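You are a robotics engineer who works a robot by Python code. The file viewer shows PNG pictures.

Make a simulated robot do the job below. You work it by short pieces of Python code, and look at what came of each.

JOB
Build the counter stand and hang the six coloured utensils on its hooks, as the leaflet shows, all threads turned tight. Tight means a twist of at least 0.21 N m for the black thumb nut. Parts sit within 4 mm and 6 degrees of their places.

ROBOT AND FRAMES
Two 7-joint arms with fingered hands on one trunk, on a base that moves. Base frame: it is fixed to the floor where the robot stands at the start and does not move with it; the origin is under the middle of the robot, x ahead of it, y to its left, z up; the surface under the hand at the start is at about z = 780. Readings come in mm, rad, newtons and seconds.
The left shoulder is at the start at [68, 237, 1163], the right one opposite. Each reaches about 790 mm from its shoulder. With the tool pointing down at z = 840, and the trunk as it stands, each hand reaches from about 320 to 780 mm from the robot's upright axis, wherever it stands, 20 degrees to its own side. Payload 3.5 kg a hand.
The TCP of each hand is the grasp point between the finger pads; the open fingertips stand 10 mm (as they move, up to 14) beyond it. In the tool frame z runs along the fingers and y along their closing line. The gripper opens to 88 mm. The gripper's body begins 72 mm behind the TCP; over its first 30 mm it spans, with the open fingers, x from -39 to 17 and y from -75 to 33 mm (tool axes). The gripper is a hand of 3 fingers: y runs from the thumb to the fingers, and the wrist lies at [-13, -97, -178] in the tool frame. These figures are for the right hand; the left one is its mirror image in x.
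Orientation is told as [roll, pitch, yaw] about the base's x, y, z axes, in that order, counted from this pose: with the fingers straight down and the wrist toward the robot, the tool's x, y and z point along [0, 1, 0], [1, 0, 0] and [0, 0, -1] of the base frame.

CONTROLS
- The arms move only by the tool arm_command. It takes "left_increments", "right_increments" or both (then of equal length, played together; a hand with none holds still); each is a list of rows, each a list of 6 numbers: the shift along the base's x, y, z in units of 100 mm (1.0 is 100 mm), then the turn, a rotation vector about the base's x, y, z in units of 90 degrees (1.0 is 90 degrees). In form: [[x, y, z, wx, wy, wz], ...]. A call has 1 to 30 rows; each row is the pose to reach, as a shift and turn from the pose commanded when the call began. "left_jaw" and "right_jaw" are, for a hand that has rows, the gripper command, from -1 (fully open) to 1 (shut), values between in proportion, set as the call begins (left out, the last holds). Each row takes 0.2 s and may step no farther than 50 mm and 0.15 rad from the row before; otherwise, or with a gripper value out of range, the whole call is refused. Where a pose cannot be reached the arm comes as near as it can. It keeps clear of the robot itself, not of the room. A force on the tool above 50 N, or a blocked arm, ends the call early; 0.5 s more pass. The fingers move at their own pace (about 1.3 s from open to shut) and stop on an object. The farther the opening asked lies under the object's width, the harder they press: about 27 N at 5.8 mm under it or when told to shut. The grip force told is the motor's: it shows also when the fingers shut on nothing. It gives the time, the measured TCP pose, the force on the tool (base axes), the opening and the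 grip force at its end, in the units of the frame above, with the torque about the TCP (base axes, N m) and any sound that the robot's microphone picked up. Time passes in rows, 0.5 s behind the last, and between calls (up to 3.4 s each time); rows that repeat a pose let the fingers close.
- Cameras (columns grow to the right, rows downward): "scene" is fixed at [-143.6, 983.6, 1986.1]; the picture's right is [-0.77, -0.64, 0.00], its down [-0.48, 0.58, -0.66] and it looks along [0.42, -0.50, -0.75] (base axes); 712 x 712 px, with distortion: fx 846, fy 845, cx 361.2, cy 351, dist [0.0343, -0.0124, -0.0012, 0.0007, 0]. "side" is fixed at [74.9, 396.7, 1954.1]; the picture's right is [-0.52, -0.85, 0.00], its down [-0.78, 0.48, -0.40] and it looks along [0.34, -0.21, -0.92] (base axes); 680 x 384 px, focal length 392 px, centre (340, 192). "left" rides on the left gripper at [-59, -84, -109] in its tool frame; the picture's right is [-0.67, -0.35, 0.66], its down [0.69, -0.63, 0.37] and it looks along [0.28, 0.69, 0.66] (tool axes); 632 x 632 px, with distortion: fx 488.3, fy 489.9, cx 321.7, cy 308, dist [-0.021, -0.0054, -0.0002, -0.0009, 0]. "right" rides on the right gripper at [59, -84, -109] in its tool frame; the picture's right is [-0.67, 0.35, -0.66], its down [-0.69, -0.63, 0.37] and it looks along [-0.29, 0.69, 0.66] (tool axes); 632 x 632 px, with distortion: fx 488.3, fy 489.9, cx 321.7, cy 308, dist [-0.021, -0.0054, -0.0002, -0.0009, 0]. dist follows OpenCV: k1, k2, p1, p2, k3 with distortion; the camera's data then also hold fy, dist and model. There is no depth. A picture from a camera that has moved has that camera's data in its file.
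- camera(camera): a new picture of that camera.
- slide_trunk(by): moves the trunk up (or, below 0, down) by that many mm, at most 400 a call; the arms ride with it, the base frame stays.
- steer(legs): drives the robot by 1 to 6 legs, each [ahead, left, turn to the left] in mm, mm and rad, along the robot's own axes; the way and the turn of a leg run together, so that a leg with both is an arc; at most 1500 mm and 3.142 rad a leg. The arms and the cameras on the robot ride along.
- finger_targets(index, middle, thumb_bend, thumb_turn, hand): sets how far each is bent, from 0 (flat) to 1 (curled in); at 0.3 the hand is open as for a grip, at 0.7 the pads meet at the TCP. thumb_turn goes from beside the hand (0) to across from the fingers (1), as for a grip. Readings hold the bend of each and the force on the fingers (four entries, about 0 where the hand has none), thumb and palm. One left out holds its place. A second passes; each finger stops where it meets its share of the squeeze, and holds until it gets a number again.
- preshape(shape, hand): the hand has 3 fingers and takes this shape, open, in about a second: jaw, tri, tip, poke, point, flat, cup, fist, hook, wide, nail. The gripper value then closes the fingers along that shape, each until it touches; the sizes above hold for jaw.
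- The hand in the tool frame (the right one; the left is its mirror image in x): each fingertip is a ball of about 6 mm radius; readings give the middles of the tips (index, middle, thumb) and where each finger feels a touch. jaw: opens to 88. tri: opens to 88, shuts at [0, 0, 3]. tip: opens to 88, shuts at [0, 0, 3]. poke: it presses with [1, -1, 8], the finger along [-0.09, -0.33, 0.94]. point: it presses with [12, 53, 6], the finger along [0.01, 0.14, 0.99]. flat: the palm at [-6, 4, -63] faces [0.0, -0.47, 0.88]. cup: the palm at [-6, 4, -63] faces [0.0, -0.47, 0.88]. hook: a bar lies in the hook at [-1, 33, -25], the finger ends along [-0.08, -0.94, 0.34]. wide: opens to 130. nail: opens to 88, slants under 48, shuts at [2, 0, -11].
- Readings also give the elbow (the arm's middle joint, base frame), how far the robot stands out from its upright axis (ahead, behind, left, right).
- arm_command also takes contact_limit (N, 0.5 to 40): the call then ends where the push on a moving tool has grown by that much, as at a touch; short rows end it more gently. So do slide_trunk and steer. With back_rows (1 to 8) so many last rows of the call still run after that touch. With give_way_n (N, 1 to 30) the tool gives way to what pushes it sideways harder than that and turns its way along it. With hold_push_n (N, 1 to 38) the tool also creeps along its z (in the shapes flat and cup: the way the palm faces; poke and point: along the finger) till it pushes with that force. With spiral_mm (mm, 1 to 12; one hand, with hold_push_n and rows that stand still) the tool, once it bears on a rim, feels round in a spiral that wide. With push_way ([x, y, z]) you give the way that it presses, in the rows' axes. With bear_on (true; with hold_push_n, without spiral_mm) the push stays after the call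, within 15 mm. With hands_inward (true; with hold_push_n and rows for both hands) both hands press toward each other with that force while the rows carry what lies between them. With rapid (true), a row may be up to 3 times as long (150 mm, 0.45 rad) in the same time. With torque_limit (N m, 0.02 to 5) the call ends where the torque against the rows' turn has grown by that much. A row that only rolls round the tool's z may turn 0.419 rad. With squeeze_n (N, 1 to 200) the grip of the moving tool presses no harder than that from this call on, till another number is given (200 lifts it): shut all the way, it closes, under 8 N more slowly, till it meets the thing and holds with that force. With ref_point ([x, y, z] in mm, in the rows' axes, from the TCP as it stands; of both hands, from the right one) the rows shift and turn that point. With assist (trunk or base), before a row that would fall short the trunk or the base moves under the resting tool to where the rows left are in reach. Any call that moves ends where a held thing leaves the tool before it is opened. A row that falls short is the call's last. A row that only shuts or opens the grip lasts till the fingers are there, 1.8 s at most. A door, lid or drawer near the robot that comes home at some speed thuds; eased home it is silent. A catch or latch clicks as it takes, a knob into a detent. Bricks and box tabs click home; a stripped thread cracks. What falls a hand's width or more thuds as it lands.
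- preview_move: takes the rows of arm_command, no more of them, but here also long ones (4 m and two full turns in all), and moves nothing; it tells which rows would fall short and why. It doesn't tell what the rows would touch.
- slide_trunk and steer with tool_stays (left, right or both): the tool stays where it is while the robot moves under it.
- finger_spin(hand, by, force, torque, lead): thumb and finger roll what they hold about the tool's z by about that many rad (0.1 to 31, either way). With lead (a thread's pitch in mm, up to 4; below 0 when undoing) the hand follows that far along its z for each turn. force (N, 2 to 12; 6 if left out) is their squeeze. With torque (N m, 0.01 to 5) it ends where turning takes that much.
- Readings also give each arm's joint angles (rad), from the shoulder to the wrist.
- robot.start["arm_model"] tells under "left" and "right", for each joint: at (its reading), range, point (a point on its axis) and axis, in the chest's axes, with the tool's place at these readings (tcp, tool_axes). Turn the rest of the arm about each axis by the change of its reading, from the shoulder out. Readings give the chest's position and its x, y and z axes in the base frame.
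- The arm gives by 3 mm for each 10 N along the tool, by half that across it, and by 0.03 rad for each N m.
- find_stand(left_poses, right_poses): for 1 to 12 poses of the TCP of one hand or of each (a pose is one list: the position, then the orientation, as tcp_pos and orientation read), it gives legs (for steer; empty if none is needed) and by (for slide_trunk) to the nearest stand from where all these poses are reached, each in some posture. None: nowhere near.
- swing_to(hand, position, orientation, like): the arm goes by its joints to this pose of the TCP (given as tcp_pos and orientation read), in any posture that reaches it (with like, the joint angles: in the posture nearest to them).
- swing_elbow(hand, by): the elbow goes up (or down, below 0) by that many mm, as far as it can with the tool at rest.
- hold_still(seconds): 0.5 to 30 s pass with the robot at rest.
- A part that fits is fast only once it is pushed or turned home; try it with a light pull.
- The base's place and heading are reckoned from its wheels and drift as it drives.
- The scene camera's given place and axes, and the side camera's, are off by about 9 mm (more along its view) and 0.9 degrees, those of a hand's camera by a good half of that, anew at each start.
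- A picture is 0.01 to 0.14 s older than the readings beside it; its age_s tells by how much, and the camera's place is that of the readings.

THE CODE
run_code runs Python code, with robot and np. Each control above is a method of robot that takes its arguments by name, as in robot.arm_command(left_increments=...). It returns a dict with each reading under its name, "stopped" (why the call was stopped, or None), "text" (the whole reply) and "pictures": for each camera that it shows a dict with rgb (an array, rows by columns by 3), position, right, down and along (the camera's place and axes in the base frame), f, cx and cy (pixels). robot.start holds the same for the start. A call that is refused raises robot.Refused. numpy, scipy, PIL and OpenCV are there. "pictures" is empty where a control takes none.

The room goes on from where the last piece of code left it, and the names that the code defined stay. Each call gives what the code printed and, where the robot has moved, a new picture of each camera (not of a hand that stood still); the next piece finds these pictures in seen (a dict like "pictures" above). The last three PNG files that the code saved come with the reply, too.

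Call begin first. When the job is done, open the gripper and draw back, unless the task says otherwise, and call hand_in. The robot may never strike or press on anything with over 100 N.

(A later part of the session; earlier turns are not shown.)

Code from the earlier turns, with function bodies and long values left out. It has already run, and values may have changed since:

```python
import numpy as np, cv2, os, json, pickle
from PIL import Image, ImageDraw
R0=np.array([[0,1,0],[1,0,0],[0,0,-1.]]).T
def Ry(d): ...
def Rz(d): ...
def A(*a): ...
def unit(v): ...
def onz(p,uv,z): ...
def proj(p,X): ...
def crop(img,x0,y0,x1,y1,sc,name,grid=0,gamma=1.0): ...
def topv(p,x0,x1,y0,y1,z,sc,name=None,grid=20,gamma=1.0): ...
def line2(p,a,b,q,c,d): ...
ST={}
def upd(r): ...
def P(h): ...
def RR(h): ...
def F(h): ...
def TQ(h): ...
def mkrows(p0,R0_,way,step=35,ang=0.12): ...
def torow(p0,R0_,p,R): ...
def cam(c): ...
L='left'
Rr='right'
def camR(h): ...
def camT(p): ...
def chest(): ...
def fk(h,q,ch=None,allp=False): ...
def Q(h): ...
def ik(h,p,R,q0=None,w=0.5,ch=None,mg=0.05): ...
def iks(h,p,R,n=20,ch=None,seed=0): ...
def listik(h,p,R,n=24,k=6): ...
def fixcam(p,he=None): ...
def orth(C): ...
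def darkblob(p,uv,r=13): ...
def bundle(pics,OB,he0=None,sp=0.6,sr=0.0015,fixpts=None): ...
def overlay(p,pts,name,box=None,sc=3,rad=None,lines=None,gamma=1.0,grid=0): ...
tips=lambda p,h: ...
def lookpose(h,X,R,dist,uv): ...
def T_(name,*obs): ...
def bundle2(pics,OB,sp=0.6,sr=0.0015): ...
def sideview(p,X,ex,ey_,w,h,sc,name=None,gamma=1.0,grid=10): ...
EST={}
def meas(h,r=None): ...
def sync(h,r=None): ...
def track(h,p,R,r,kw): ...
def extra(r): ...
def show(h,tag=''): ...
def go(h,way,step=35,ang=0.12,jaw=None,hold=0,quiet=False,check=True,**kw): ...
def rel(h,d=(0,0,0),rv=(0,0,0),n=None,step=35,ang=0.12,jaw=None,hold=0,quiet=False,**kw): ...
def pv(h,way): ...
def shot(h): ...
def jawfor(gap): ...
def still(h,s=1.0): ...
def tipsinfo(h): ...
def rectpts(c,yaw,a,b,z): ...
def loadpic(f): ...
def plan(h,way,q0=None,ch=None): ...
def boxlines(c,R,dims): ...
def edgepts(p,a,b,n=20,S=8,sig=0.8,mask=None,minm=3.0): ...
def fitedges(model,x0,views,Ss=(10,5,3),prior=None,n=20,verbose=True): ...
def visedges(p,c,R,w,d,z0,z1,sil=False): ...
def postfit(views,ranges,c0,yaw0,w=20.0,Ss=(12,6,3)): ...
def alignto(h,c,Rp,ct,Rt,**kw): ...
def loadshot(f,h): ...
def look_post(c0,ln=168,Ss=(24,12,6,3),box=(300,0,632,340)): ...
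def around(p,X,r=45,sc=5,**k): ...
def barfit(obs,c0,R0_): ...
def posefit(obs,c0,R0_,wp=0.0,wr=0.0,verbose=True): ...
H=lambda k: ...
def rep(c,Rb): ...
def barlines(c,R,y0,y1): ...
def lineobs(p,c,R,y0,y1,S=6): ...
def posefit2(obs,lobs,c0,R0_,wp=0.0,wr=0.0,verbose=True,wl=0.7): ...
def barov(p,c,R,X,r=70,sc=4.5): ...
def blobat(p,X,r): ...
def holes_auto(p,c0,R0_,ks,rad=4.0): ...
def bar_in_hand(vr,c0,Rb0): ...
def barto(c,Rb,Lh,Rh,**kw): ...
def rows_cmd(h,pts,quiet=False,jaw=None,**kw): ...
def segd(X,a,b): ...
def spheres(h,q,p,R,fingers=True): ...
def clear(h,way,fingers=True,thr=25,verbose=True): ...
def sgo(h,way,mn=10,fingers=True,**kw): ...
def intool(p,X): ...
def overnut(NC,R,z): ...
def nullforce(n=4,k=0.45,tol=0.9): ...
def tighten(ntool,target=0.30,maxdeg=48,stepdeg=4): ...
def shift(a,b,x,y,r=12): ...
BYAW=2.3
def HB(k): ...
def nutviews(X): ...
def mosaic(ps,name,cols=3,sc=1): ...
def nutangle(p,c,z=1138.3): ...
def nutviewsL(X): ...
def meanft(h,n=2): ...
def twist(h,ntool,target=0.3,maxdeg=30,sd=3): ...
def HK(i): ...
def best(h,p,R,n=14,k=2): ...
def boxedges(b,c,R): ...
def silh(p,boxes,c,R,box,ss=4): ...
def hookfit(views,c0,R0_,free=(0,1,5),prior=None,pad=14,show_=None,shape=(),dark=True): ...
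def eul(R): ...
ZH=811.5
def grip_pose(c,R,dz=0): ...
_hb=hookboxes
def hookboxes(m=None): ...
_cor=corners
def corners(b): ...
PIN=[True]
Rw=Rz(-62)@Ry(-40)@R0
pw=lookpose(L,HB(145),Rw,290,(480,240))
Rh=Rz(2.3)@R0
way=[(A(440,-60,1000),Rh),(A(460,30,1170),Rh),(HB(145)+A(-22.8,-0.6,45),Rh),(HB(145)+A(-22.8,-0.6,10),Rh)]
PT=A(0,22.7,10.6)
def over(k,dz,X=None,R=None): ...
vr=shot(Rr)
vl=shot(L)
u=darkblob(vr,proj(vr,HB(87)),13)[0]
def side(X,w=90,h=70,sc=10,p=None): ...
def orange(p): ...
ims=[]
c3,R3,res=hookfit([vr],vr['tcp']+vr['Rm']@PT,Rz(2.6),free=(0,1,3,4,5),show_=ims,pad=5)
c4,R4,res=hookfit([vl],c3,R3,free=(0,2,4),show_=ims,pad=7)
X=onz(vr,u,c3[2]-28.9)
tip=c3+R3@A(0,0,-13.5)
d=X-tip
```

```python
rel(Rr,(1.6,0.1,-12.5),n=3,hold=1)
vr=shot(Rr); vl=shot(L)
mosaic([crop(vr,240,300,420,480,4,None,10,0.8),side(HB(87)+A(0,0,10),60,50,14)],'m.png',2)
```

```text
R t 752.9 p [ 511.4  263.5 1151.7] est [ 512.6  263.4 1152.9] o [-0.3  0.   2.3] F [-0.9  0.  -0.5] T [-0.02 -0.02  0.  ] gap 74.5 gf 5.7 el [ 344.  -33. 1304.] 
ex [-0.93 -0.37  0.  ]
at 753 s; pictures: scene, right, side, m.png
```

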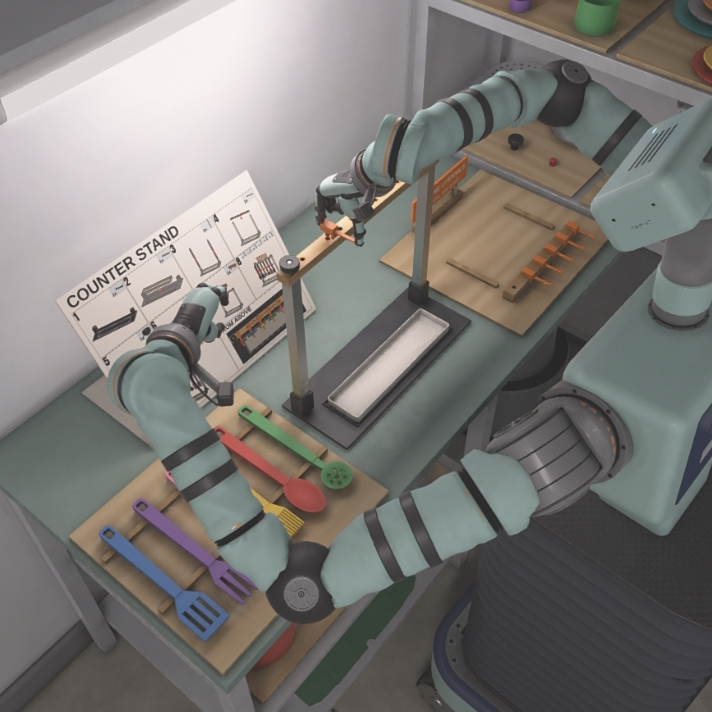

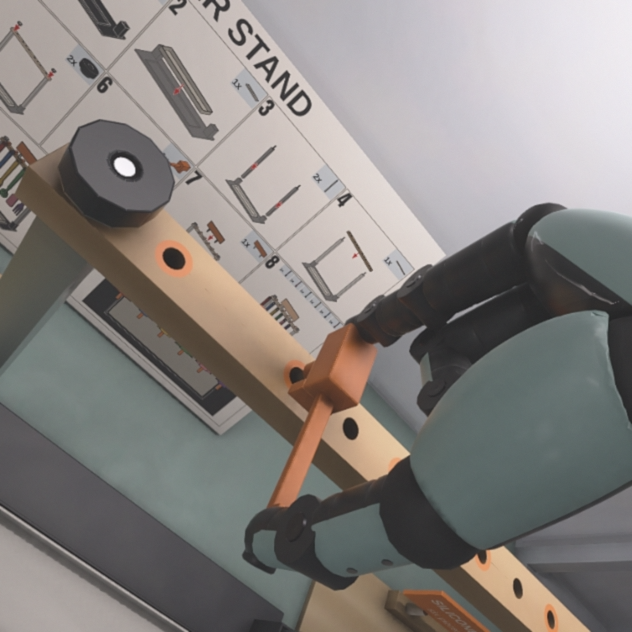

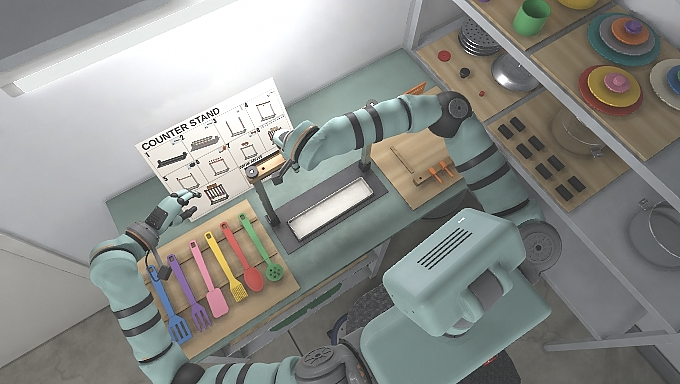

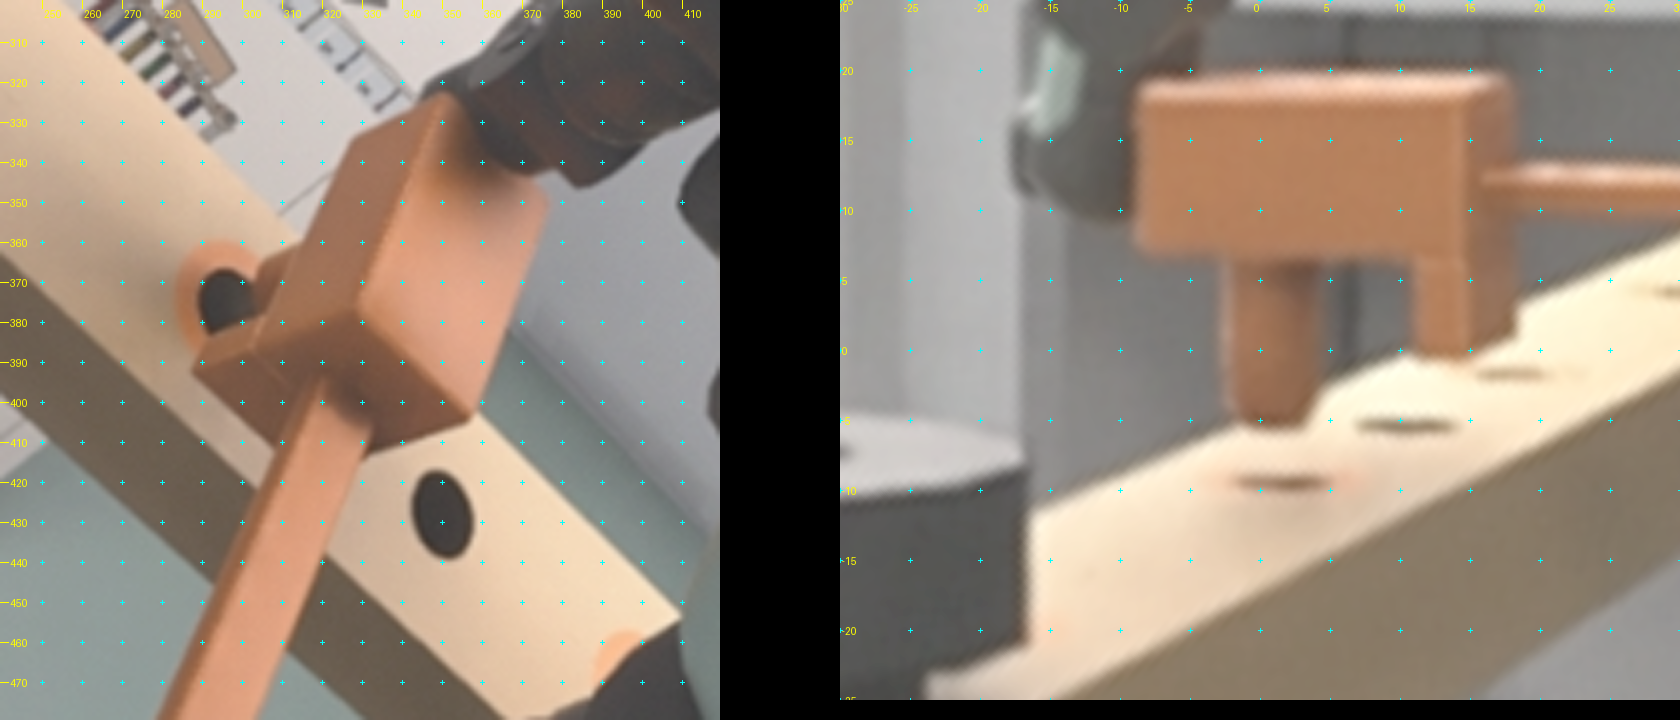

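```python
z0=EST[Rr][0][2]
rel(Rr,(-0.3,0,-19),n=12,contact_limit=3); tipsinfo(Rr); print('went',z0-P(Rr)[2])
vr=shot(Rr); vl=shot(L)
mosaic([crop(vr,240,300,420,480,4,None,10,0.8),side(HB(87)+A(0,0,10),60,50,14)],'m.png',2)
```

```text
R t 754.7 p [ 512.1  263.5 1147. ] est [ 512.1  263.5 1147. ] o [-0.2  0.   2.3] F [-1.   0.2  0.2] T [ 0.    0.01 -0.05] gap 72.9 gf 6.3 el [ 347.  -35. 1302.] STOP: stopped in row 6 (right hand): the force on the tool changed by as much as was asked; the commanded pose now lies on the row's line, as far along as t
   tips [[0.3, 35.4, 4.5], [-6.9, -1.9, -49.1], [1.2, -35.9, 3.4]] ff [3.8, 0.0, 0.1, 0.1, 3.6, 0.0] bend [0.39, 1.0, 0.4, 0.99]
went 5.9375
ex [-0.93 -0.37  0.  ]
at 755 s; pictures: scene, right, side, m.png
```

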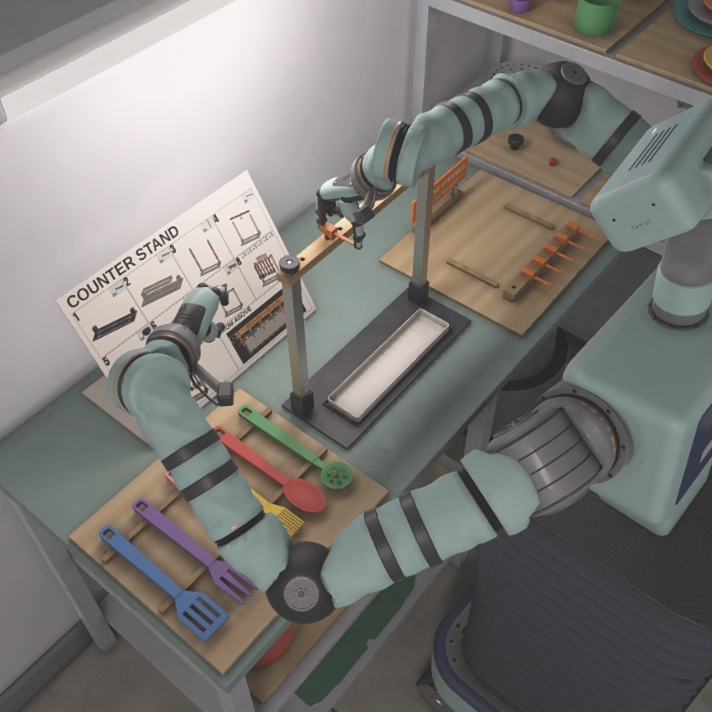

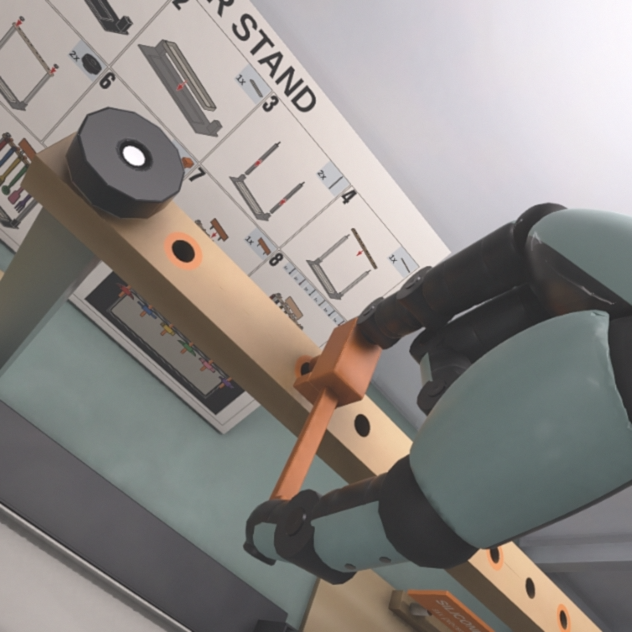

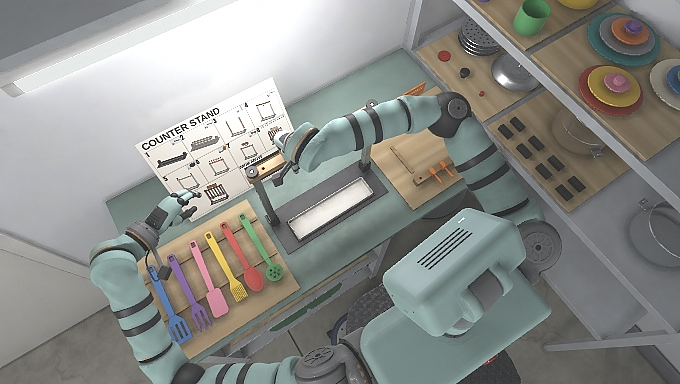

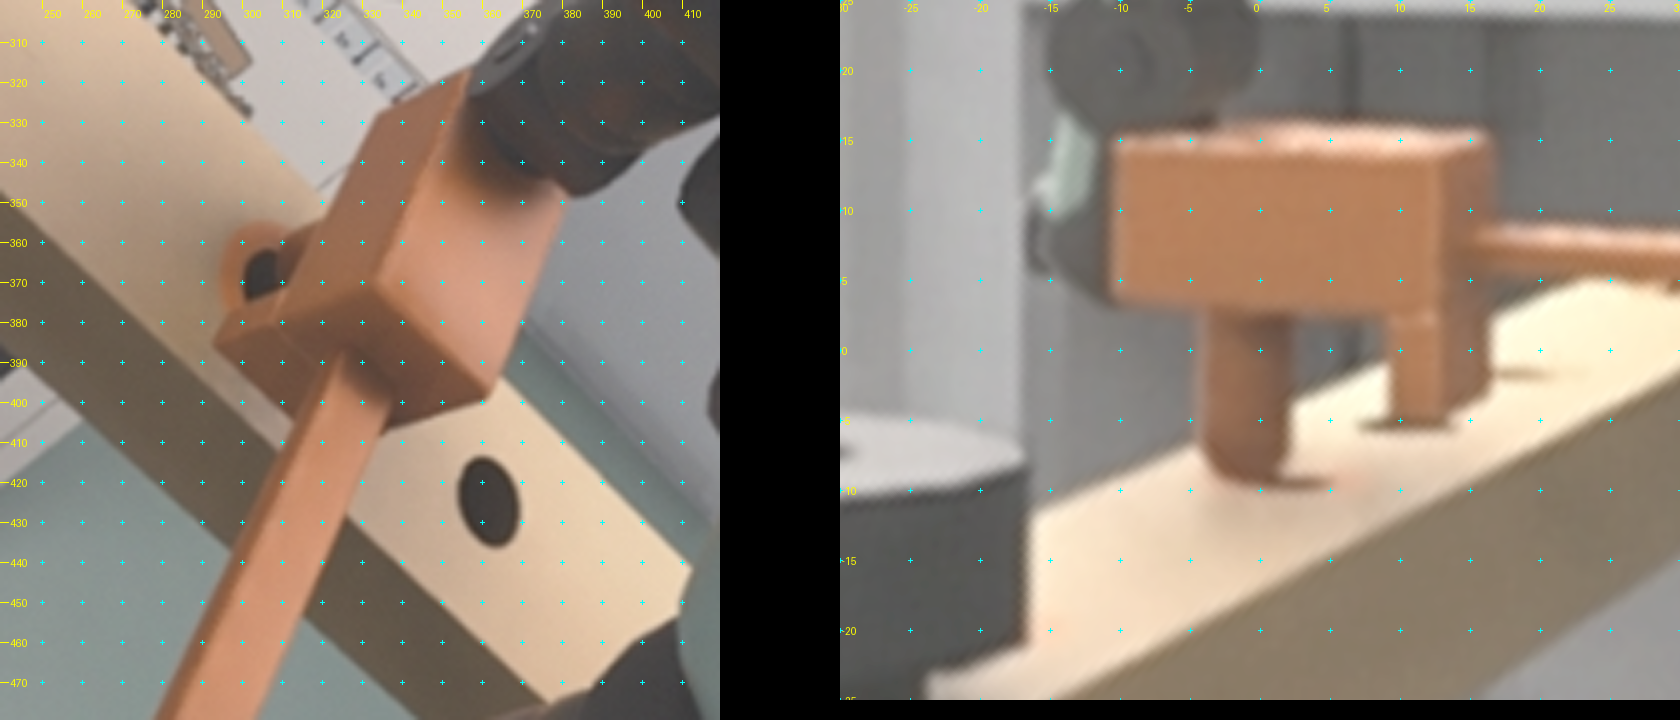

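```python
def hookoff(k,z=None,show=True):
    """pose of the held hook and offset to hole k, by both cameras"""
    global vr,vl
    vr['th']=0.062; vr['tw']=0.04; vl['nofing']=0; ims=[]
    c0=vr['tcp']+vr['Rm']@PT
    c4,R4,res4=hookfit([vl],c0,Rz(BYAW),free=(0,2,4),show_=ims,pad=7)
    c0[2]=c4[2]
    c3,R3,res=hookfit([vr],c0,R4,free=(0,1,3,5),show_=ims,pad=5)
    # the neighbouring holes as seen by the right camera
    Xs=[]
    for kk in(145,87,58,29,-29,-58,-87,-145):
        if kk==k or abs(kk-k)>60: continue
        uv=proj(vr,HB(kk))
        if not(20<uv[0]<612 and 20<uv[1]<612): continue
        try: u=darkblob(vr,uv,13)[0]
        except Exception: continue
        X=onz(vr,u,1123.6)+Rz(BYAW)@A(0,k-kk,0); Xs.append((kk,X))
    print('left',c4.round(1),eul(R4).round(1),'right',c3.round(1),eul(R3).round(1),'tool',intool(vr,c3).round(1),res)
    tip=c3+R3@A(0,0,-13.5)
    for kk,X in Xs: print('  by',kk,(X-tip).round(1))
    if show: mosaic(ims+[side(HB(k)+A(0,0,10),60,50,12)],'m.png',3)
hookoff(87)
```

```text
left [ 535.6  263.9 1136.9] [ 0.  -1.1  2.3] right [ 536.8  264.6 1136.9] [ 6.5 -1.1  2.8] tool [ 0.6 25.1  9.9] 221.8969383021146
  by 145 [-2.5 -1.6  0.1]
  by 58 [-2.8 -1.5  0.1]
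  by 29 [-5.1  0.3  0.1]
ex [-0.93 -0.37  0.  ]
at 755 s; pictures: none, as the robot has not moved
```

```python
Image.open('m.png').save('b.png'); print(os.getcwd())
```

```text
/workdir/runs/start0
at 755 s; pictures: none, as the robot has not moved
```

View /workdir/runs/start0/b.png

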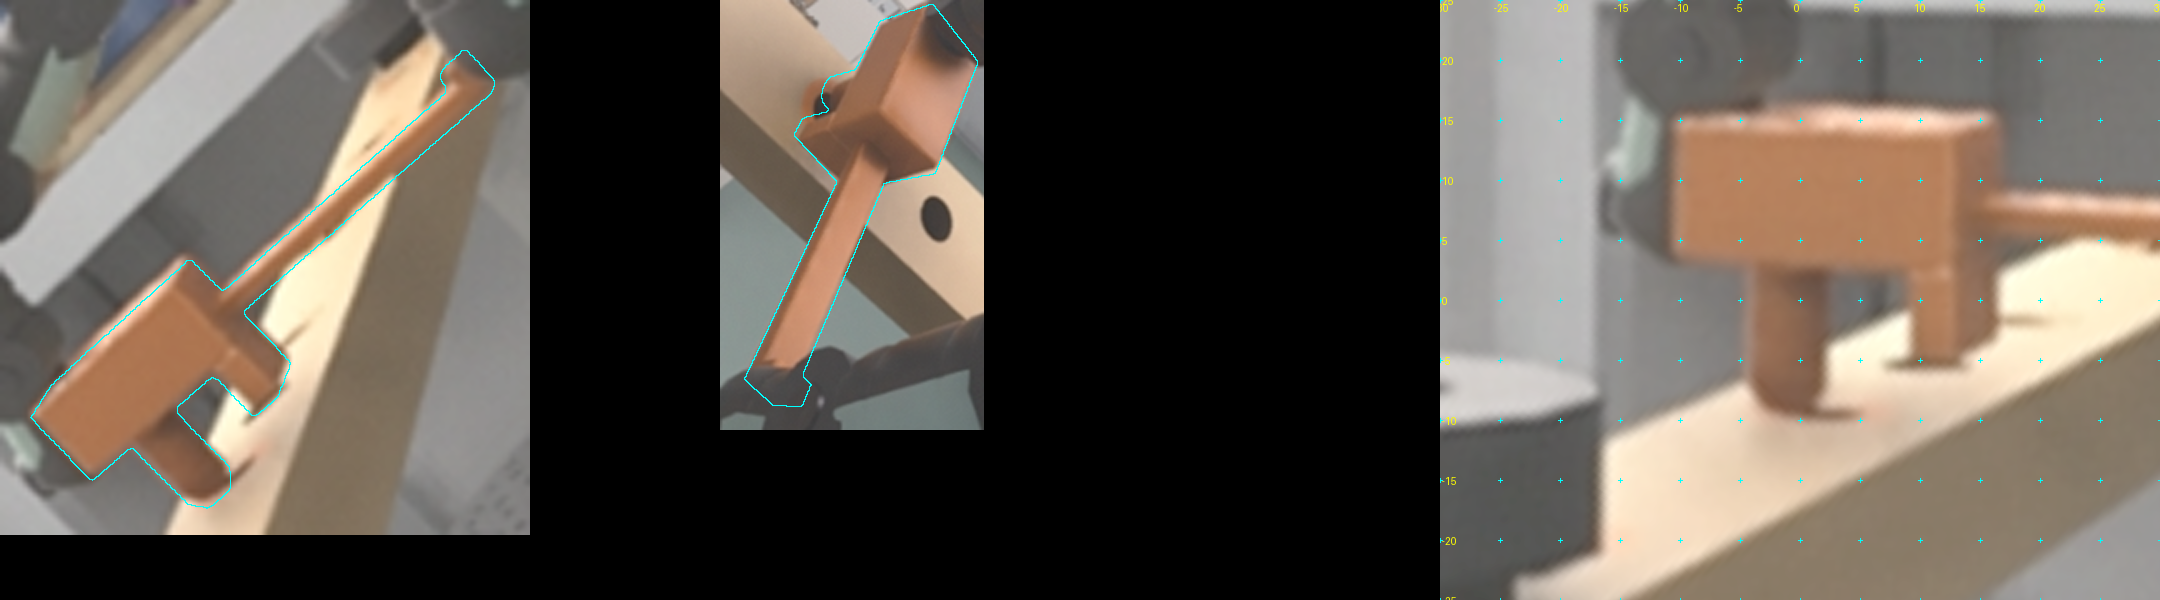

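```python
rel(Rr,(-2.6,-0.2,1.2),n=2,hold=1); tipsinfo(Rr)
vr=shot(Rr); vl=shot(L)
mosaic([crop(vr,240,300,420,480,4,None,10,0.8),side(HB(87)+A(0,0,10),60,50,14)],'m.png',2)
```

```text
R t 755.7 p [ 509.5  263.4 1147.9] est [ 509.5  263.3 1148.1] o [-0.2  0.   2.3] F [ 0.4 -0.4 -0.4] T [0.01 0.01 0.01] gap 72.9 gf 6.1 el [ 345.  -32. 1306.] 
   tips [[0.3, 35.4, 4.5], [-6.9, -1.9, -49.1], [1.2, -35.9, 3.4]] ff [3.5, 0.1, 0.1, 0.0, 3.6, 0.1] bend [0.39, 1.0, 0.4, 0.99]
ex [-0.93 -0.37  0.  ]
at 756 s; pictures: scene, side, m.png
```

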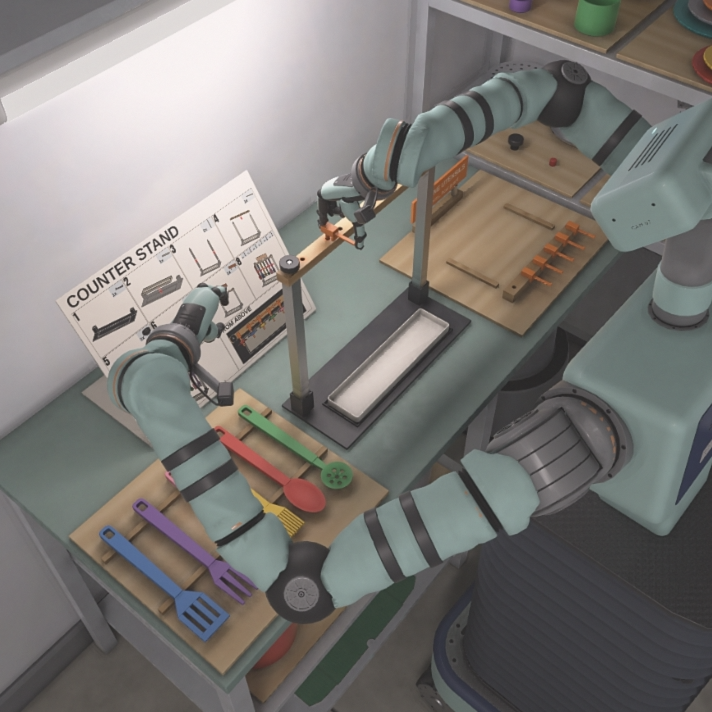

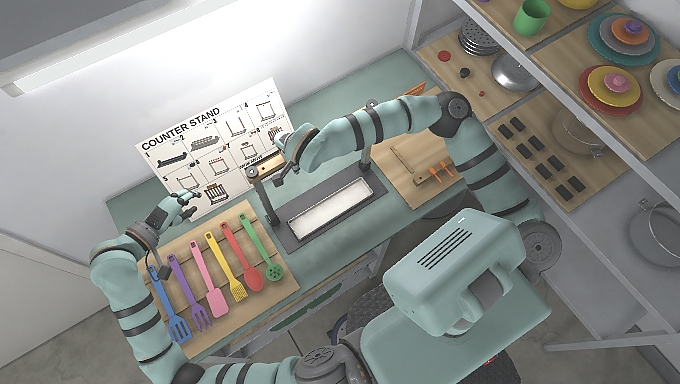

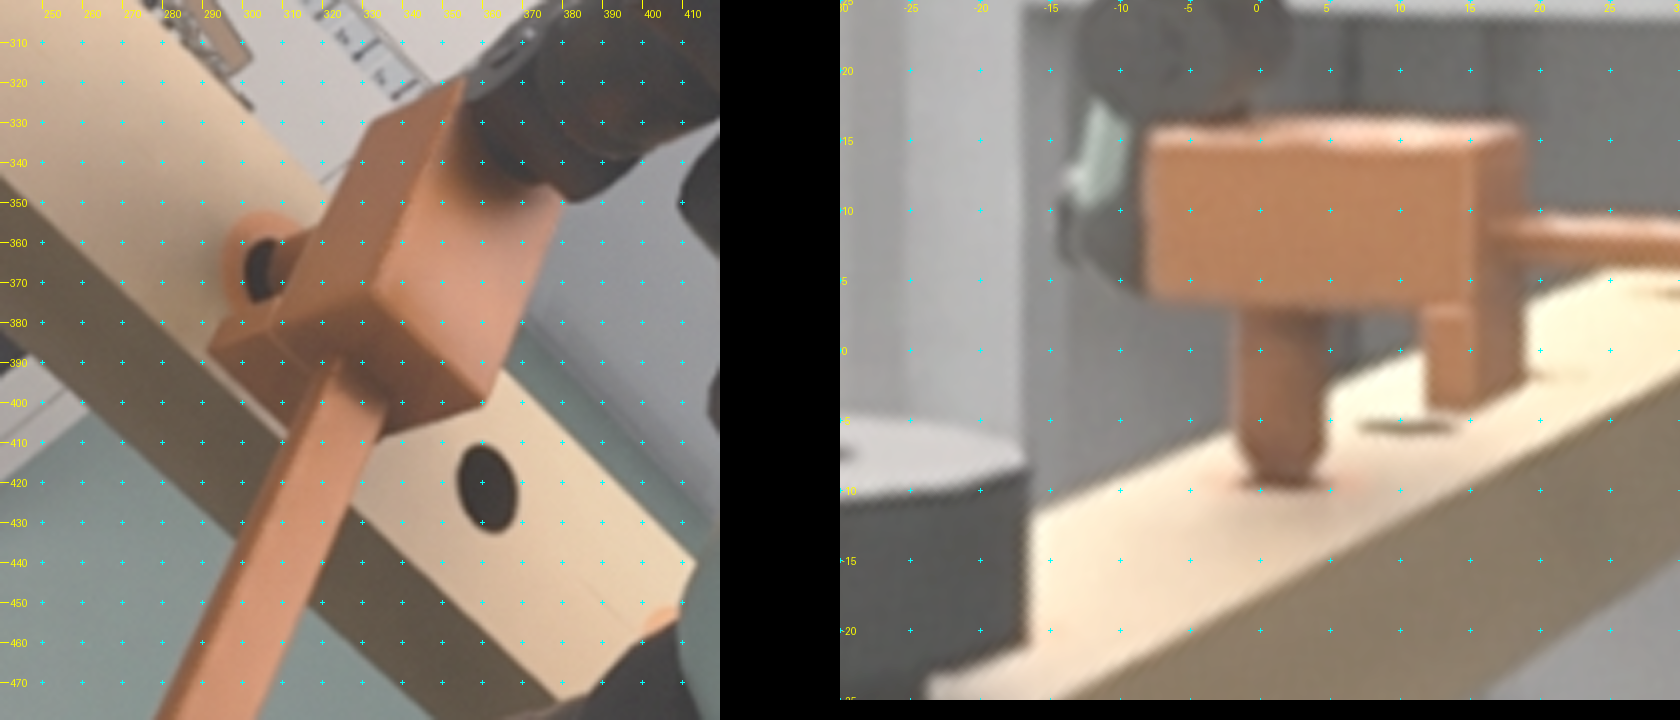

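```python
z0=EST[Rr][0][2]
rel(Rr,(0,0.3,-15),n=15,contact_limit=3); tipsinfo(Rr); print('went',z0-P(Rr)[2])
vr=shot(Rr); vl=shot(L)
mosaic([crop(vr,240,300,420,480,4,None,10,0.8),side(HB(87)+A(0,0,10),60,50,14)],'m.png',2)
```

```text
R t 759.2 p [ 509.5  263.2 1133.8] est [ 509.5  263.5 1133.3] o [-0.2  0.   2.3] F [-0.1 -0.1  0.2] T [ 0.02 -0.02 -0.03] gap 70.9 gf 6.4 el [ 347.  -36. 1296.] 
   tips [[0.6, 36.3, 5.2], [-6.9, -1.9, -49.1], [-0.1, -35.9, 2.8]] ff [3.2, 0.1, 0.1, 0.1, 3.1, 0.0] bend [0.39, 1.0, 0.42, 0.99]
went 14.325000000000045
ex [-0.93 -0.37  0.  ]
at 759 s; pictures: scene, right, side, m.png
```

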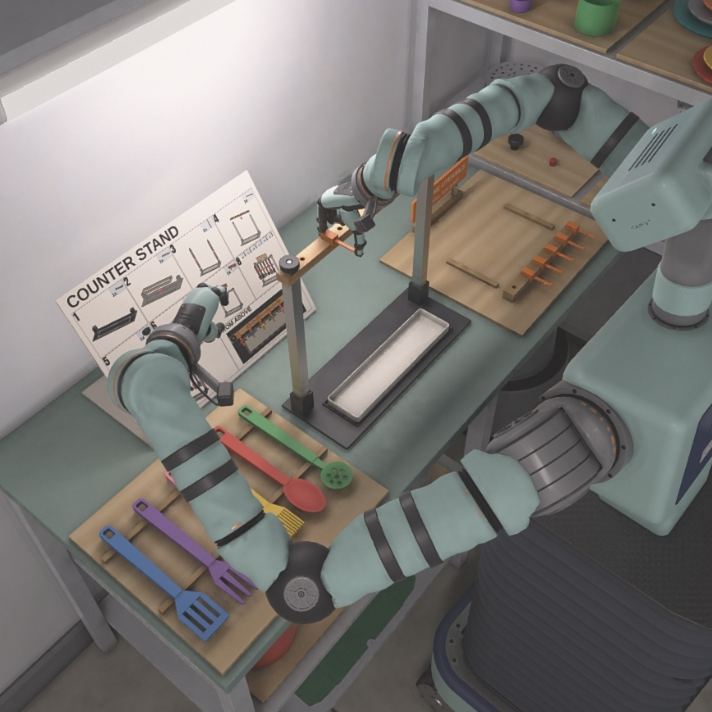

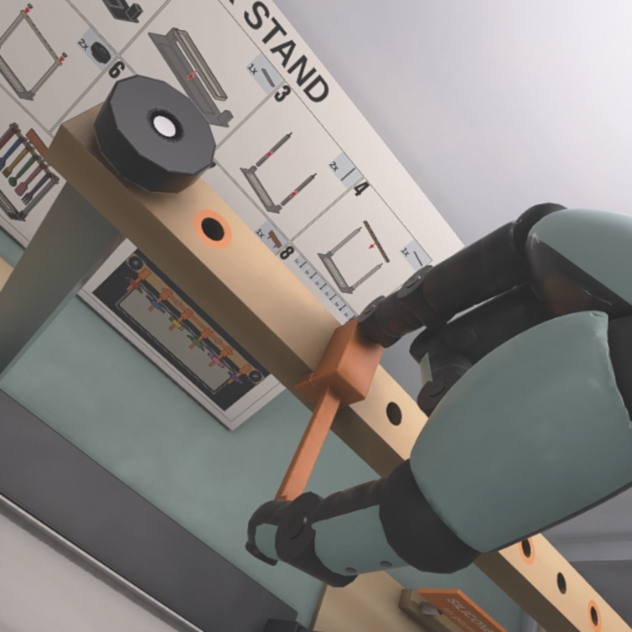

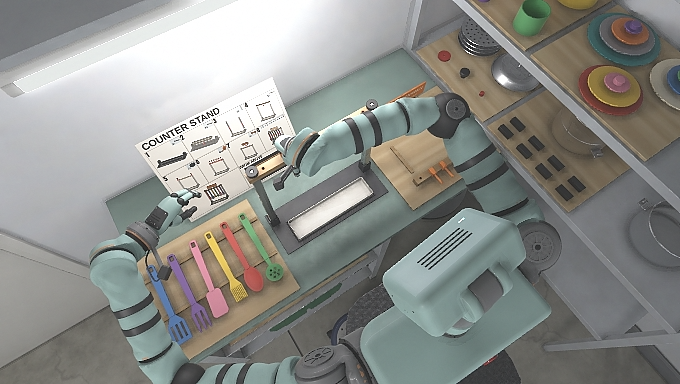

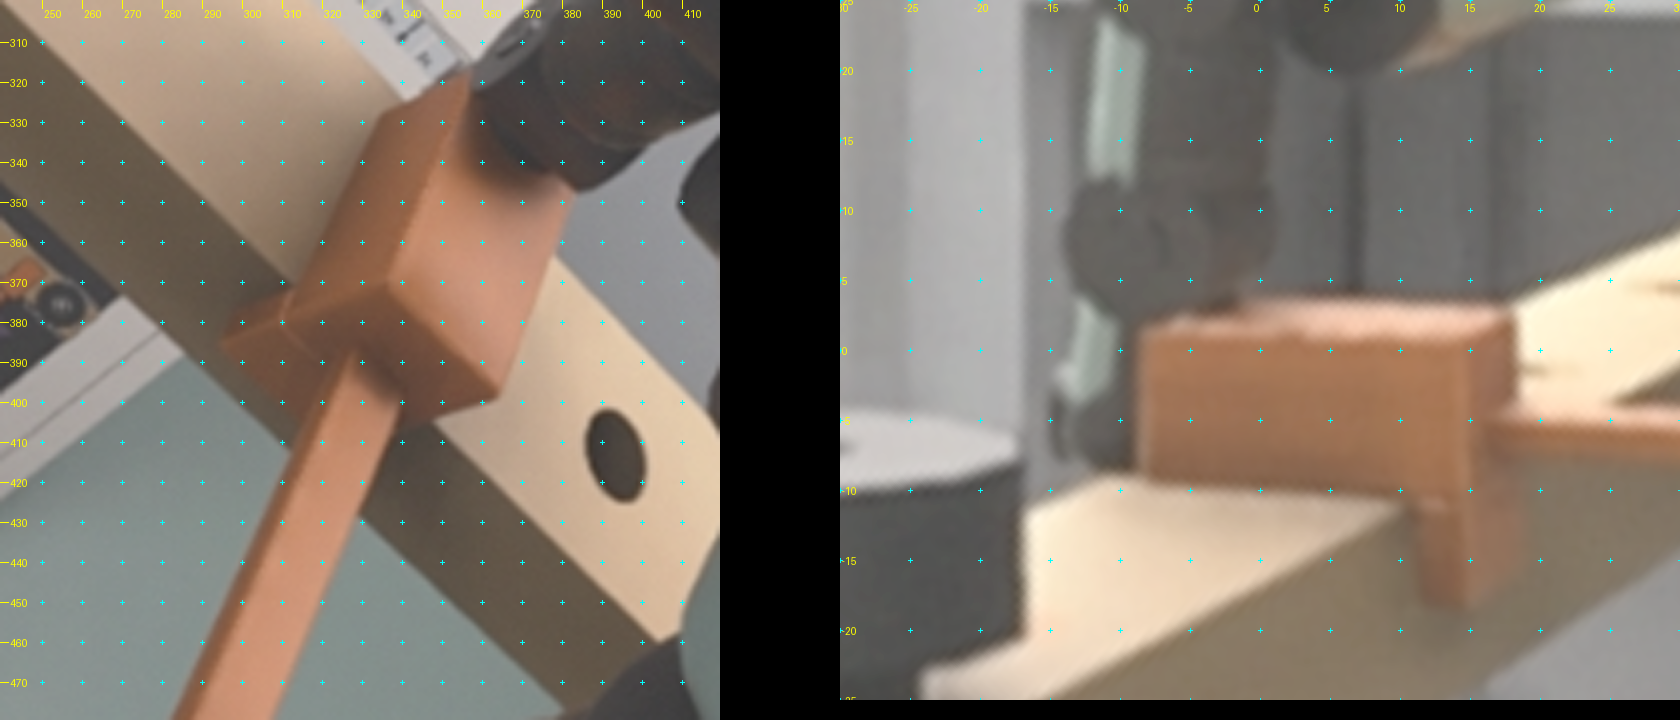

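```python
rel(Rr,(0,0,-1.2),n=2,contact_limit=3)
rel(Rr,(0,0,0.5),n=1,hold=3,jaw=jawfor(78)); tipsinfo(Rr)
rel(Rr,(0,0,40),n=4)
vr=shot(Rr); vl=shot(L); ims=[]; vr['th']=0.062; vr['tw']=0.04
PIN[0]=False
c,R,res=hookfit([vr],HB(87),Rz(BYAW),show_=ims,pad=6); print(c,eul(R),res)
mosaic(ims+[side(HB(87)+A(0,0,10),90,50,12)],'m.png',2)
```

```text
R t 760.0 p [ 509.8  263.7 1132.4] est [ 509.6  263.6 1132.2] o [-0.2  0.   2.3] F [0.  0.8 0.8] T [-0.01 -0.02  0.02] gap 70.8 gf 5.8 el [ 347.  -36. 1296.] 
 R t 762.2 p [ 509.9  263.7 1132. ] est [ 509.7  263.6 1132.5] o [-0.2  0.   2.3] F [-0.3  0.3 -0.6] T [0.   0.   0.02] gap 79.2 gf 0.0 el [ 347.  -36. 1296.] 
   tips [[-0.1, 44.0, 3.7], [-6.5, -2.4, -40.4], [0.7, -46.0, 3.3]] ff [0.1, 0.0, 0.1, 0.0, 0.0, 0.1] bend [0.34, 0.93, 0.34, 0.98]
 R t 763.4 p [ 510.   262.8 1173.2] est [ 509.7  263.4 1172.7] o [-0.2  0.   2.3] F [0.5 0.  0.4] T [-0.03  0.    0.01] gap 79.2 gf 0.0 el [ 341.  -33. 1316.] 
[ 534.116  263.993 1123.6  ] [0.    0.    2.812] 147.52774636194226
ex [-0.93 -0.37  0.  ]
at 763 s; pictures: scene, right, side
```

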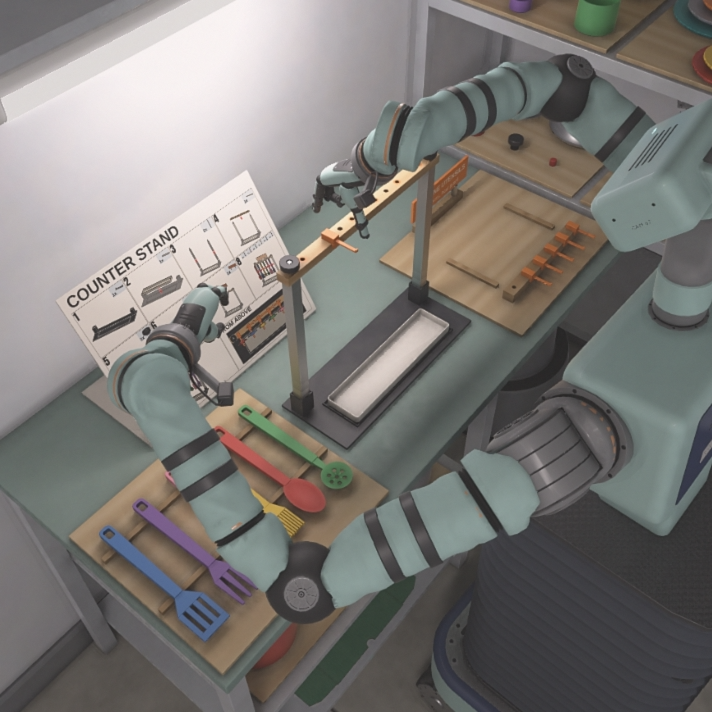

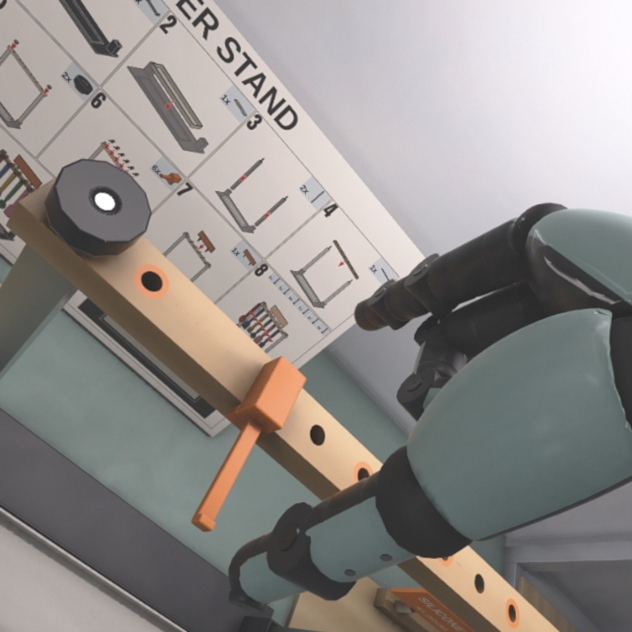

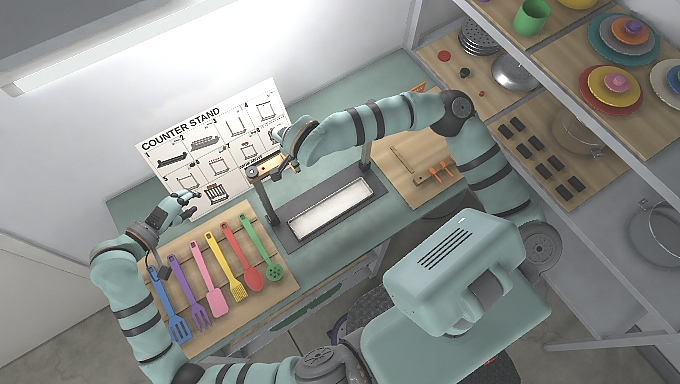

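```python
def HK(i): return A(408.8,-122.2,ZH)+A(1.85,-44.2,0)*i
def pickhook(i,sq=8):
    global vr
    PIN[0]=False; ims=[]
    p,R=grip_pose(HK(i),Rz(2.4),30)
    sgo(Rr,[(A(455,40,1180),Rh),(A(440,-70,1000),Rh),(p+A(0,10,30),R),(p,R)] if EST[Rr][0][2]>1100 else [(p,R)],jaw=jawfor(76),hold=2,mn=0,quiet=True)
    vr=shot(Rr); c,R,res=hookfit([vr],HK(i),Rz(2.4),show_=ims,pad=9); print('hook',c.round(1),eul(R).round(1),round(res))
    assert np.linalg.norm(c-HK(i))<5
    go(Rr,grip_pose(c,R,0.5),hold=1,step=6,contact_limit=3,quiet=True); assert not ST['stopped']
    vr=shot(Rr); c1,R1,res=hookfit([vr],c,R,show_=ims,pad=7); t=intool(vr,c1); print('  in tool',t.round(1),eul(R1).round(1),round(res))
    tipx=intool(vr,c1+R1@A(-55,0,5))[0]; print('  arm tip x in tool',round(tipx,1))
    if abs(tipx)>0.9:
        rel(Rr,vr['Rm']@A(tipx*1.15,0,0),n=1,hold=1,quiet=True)
        vr=shot(Rr); c1,R1,res=hookfit([vr],c1,R1,pad=7); print('  now',intool(vr,c1).round(1),round(intool(vr,c1+R1@A(-55,0,5))[0],1))
    rel(Rr,(0,0,0),n=1,hold=5,jaw=1,squeeze_n=sq); tipsinfo(Rr); print('  ',ST.get('right_touch'))
    rel(Rr,(0,0,20),n=6,contact_limit=3,quiet=True); assert not ST['stopped']
    rel(Rr,(0,0,25),n=2,quiet=True); tipsinfo(Rr)
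    vr=shot(Rr); PIN[0]=True
    ims.append(crop(vr,220,290,420,600,2,None,0,0.8)); mosaic(ims,'m.png',3)
Rw=Rz(-35)@Ry(-38)@R0; pw=lookpose(L,HB(145),Rw,290,(480,240)); print(pw)
sgo(L,(pw,Rw))
pickhook(1)
```

```text
[ 445.78   465.649 1154.075]
 L t 764.7 p [ 443.6  466.7 1152.4] est [ 445.2  465.9 1153.7] o [  0.  -37.8 -34.8] F [-0.6  0.6 -0.5] T [ 0.02 -0.01 -0.02] gap 20.5 gf 0.1 el [  80.  718. 1104.] 
   clear right {'postR': (21, 'fing', [450.0, 3.0, 1120.0]), 'bar': (24, 'fing', [448.0, -9.0, 1100.0])}
hook [ 410.6 -166.2  811.5] [0.  0.  2.4] 54
  in tool [-0.2 21.5 10.2] [0.  0.  2.4] 139
  arm tip x in tool -0.3
 R t 774.1 p [ 389.  -167.   822.1] est [ 388.2 -167.1  821.8] o [-0.2  0.   2.3] F [-0.5 -0.3  0.7] T [0.02 0.03 0.01] gap 61.2 gf 8.3 el [ 134. -348. 1175.] 
   tips [[-0.3, 34.0, 4.0], [-7.2, -1.5, -49.2], [0.3, -38.4, 3.4]] ff [6.5, 0.0, 0.0, 0.0, 7.6, 0.0] bend [0.44, 1.0, 0.4, 1.0]
   [[0.3, 30.5, 2.6], None, [0.3, -33.0, 2.7]]
   tips [[-0.3, 34.0, 4.0], [-7.2, -1.5, -49.2], [0.3, -38.4, 3.4]] ff [7.4, 0.0, 0.0, 0.0, 7.4, 0.0] bend [0.44, 1.0, 0.4, 1.0]
at 777 s; pictures: scene, right, left, side, m.png
```

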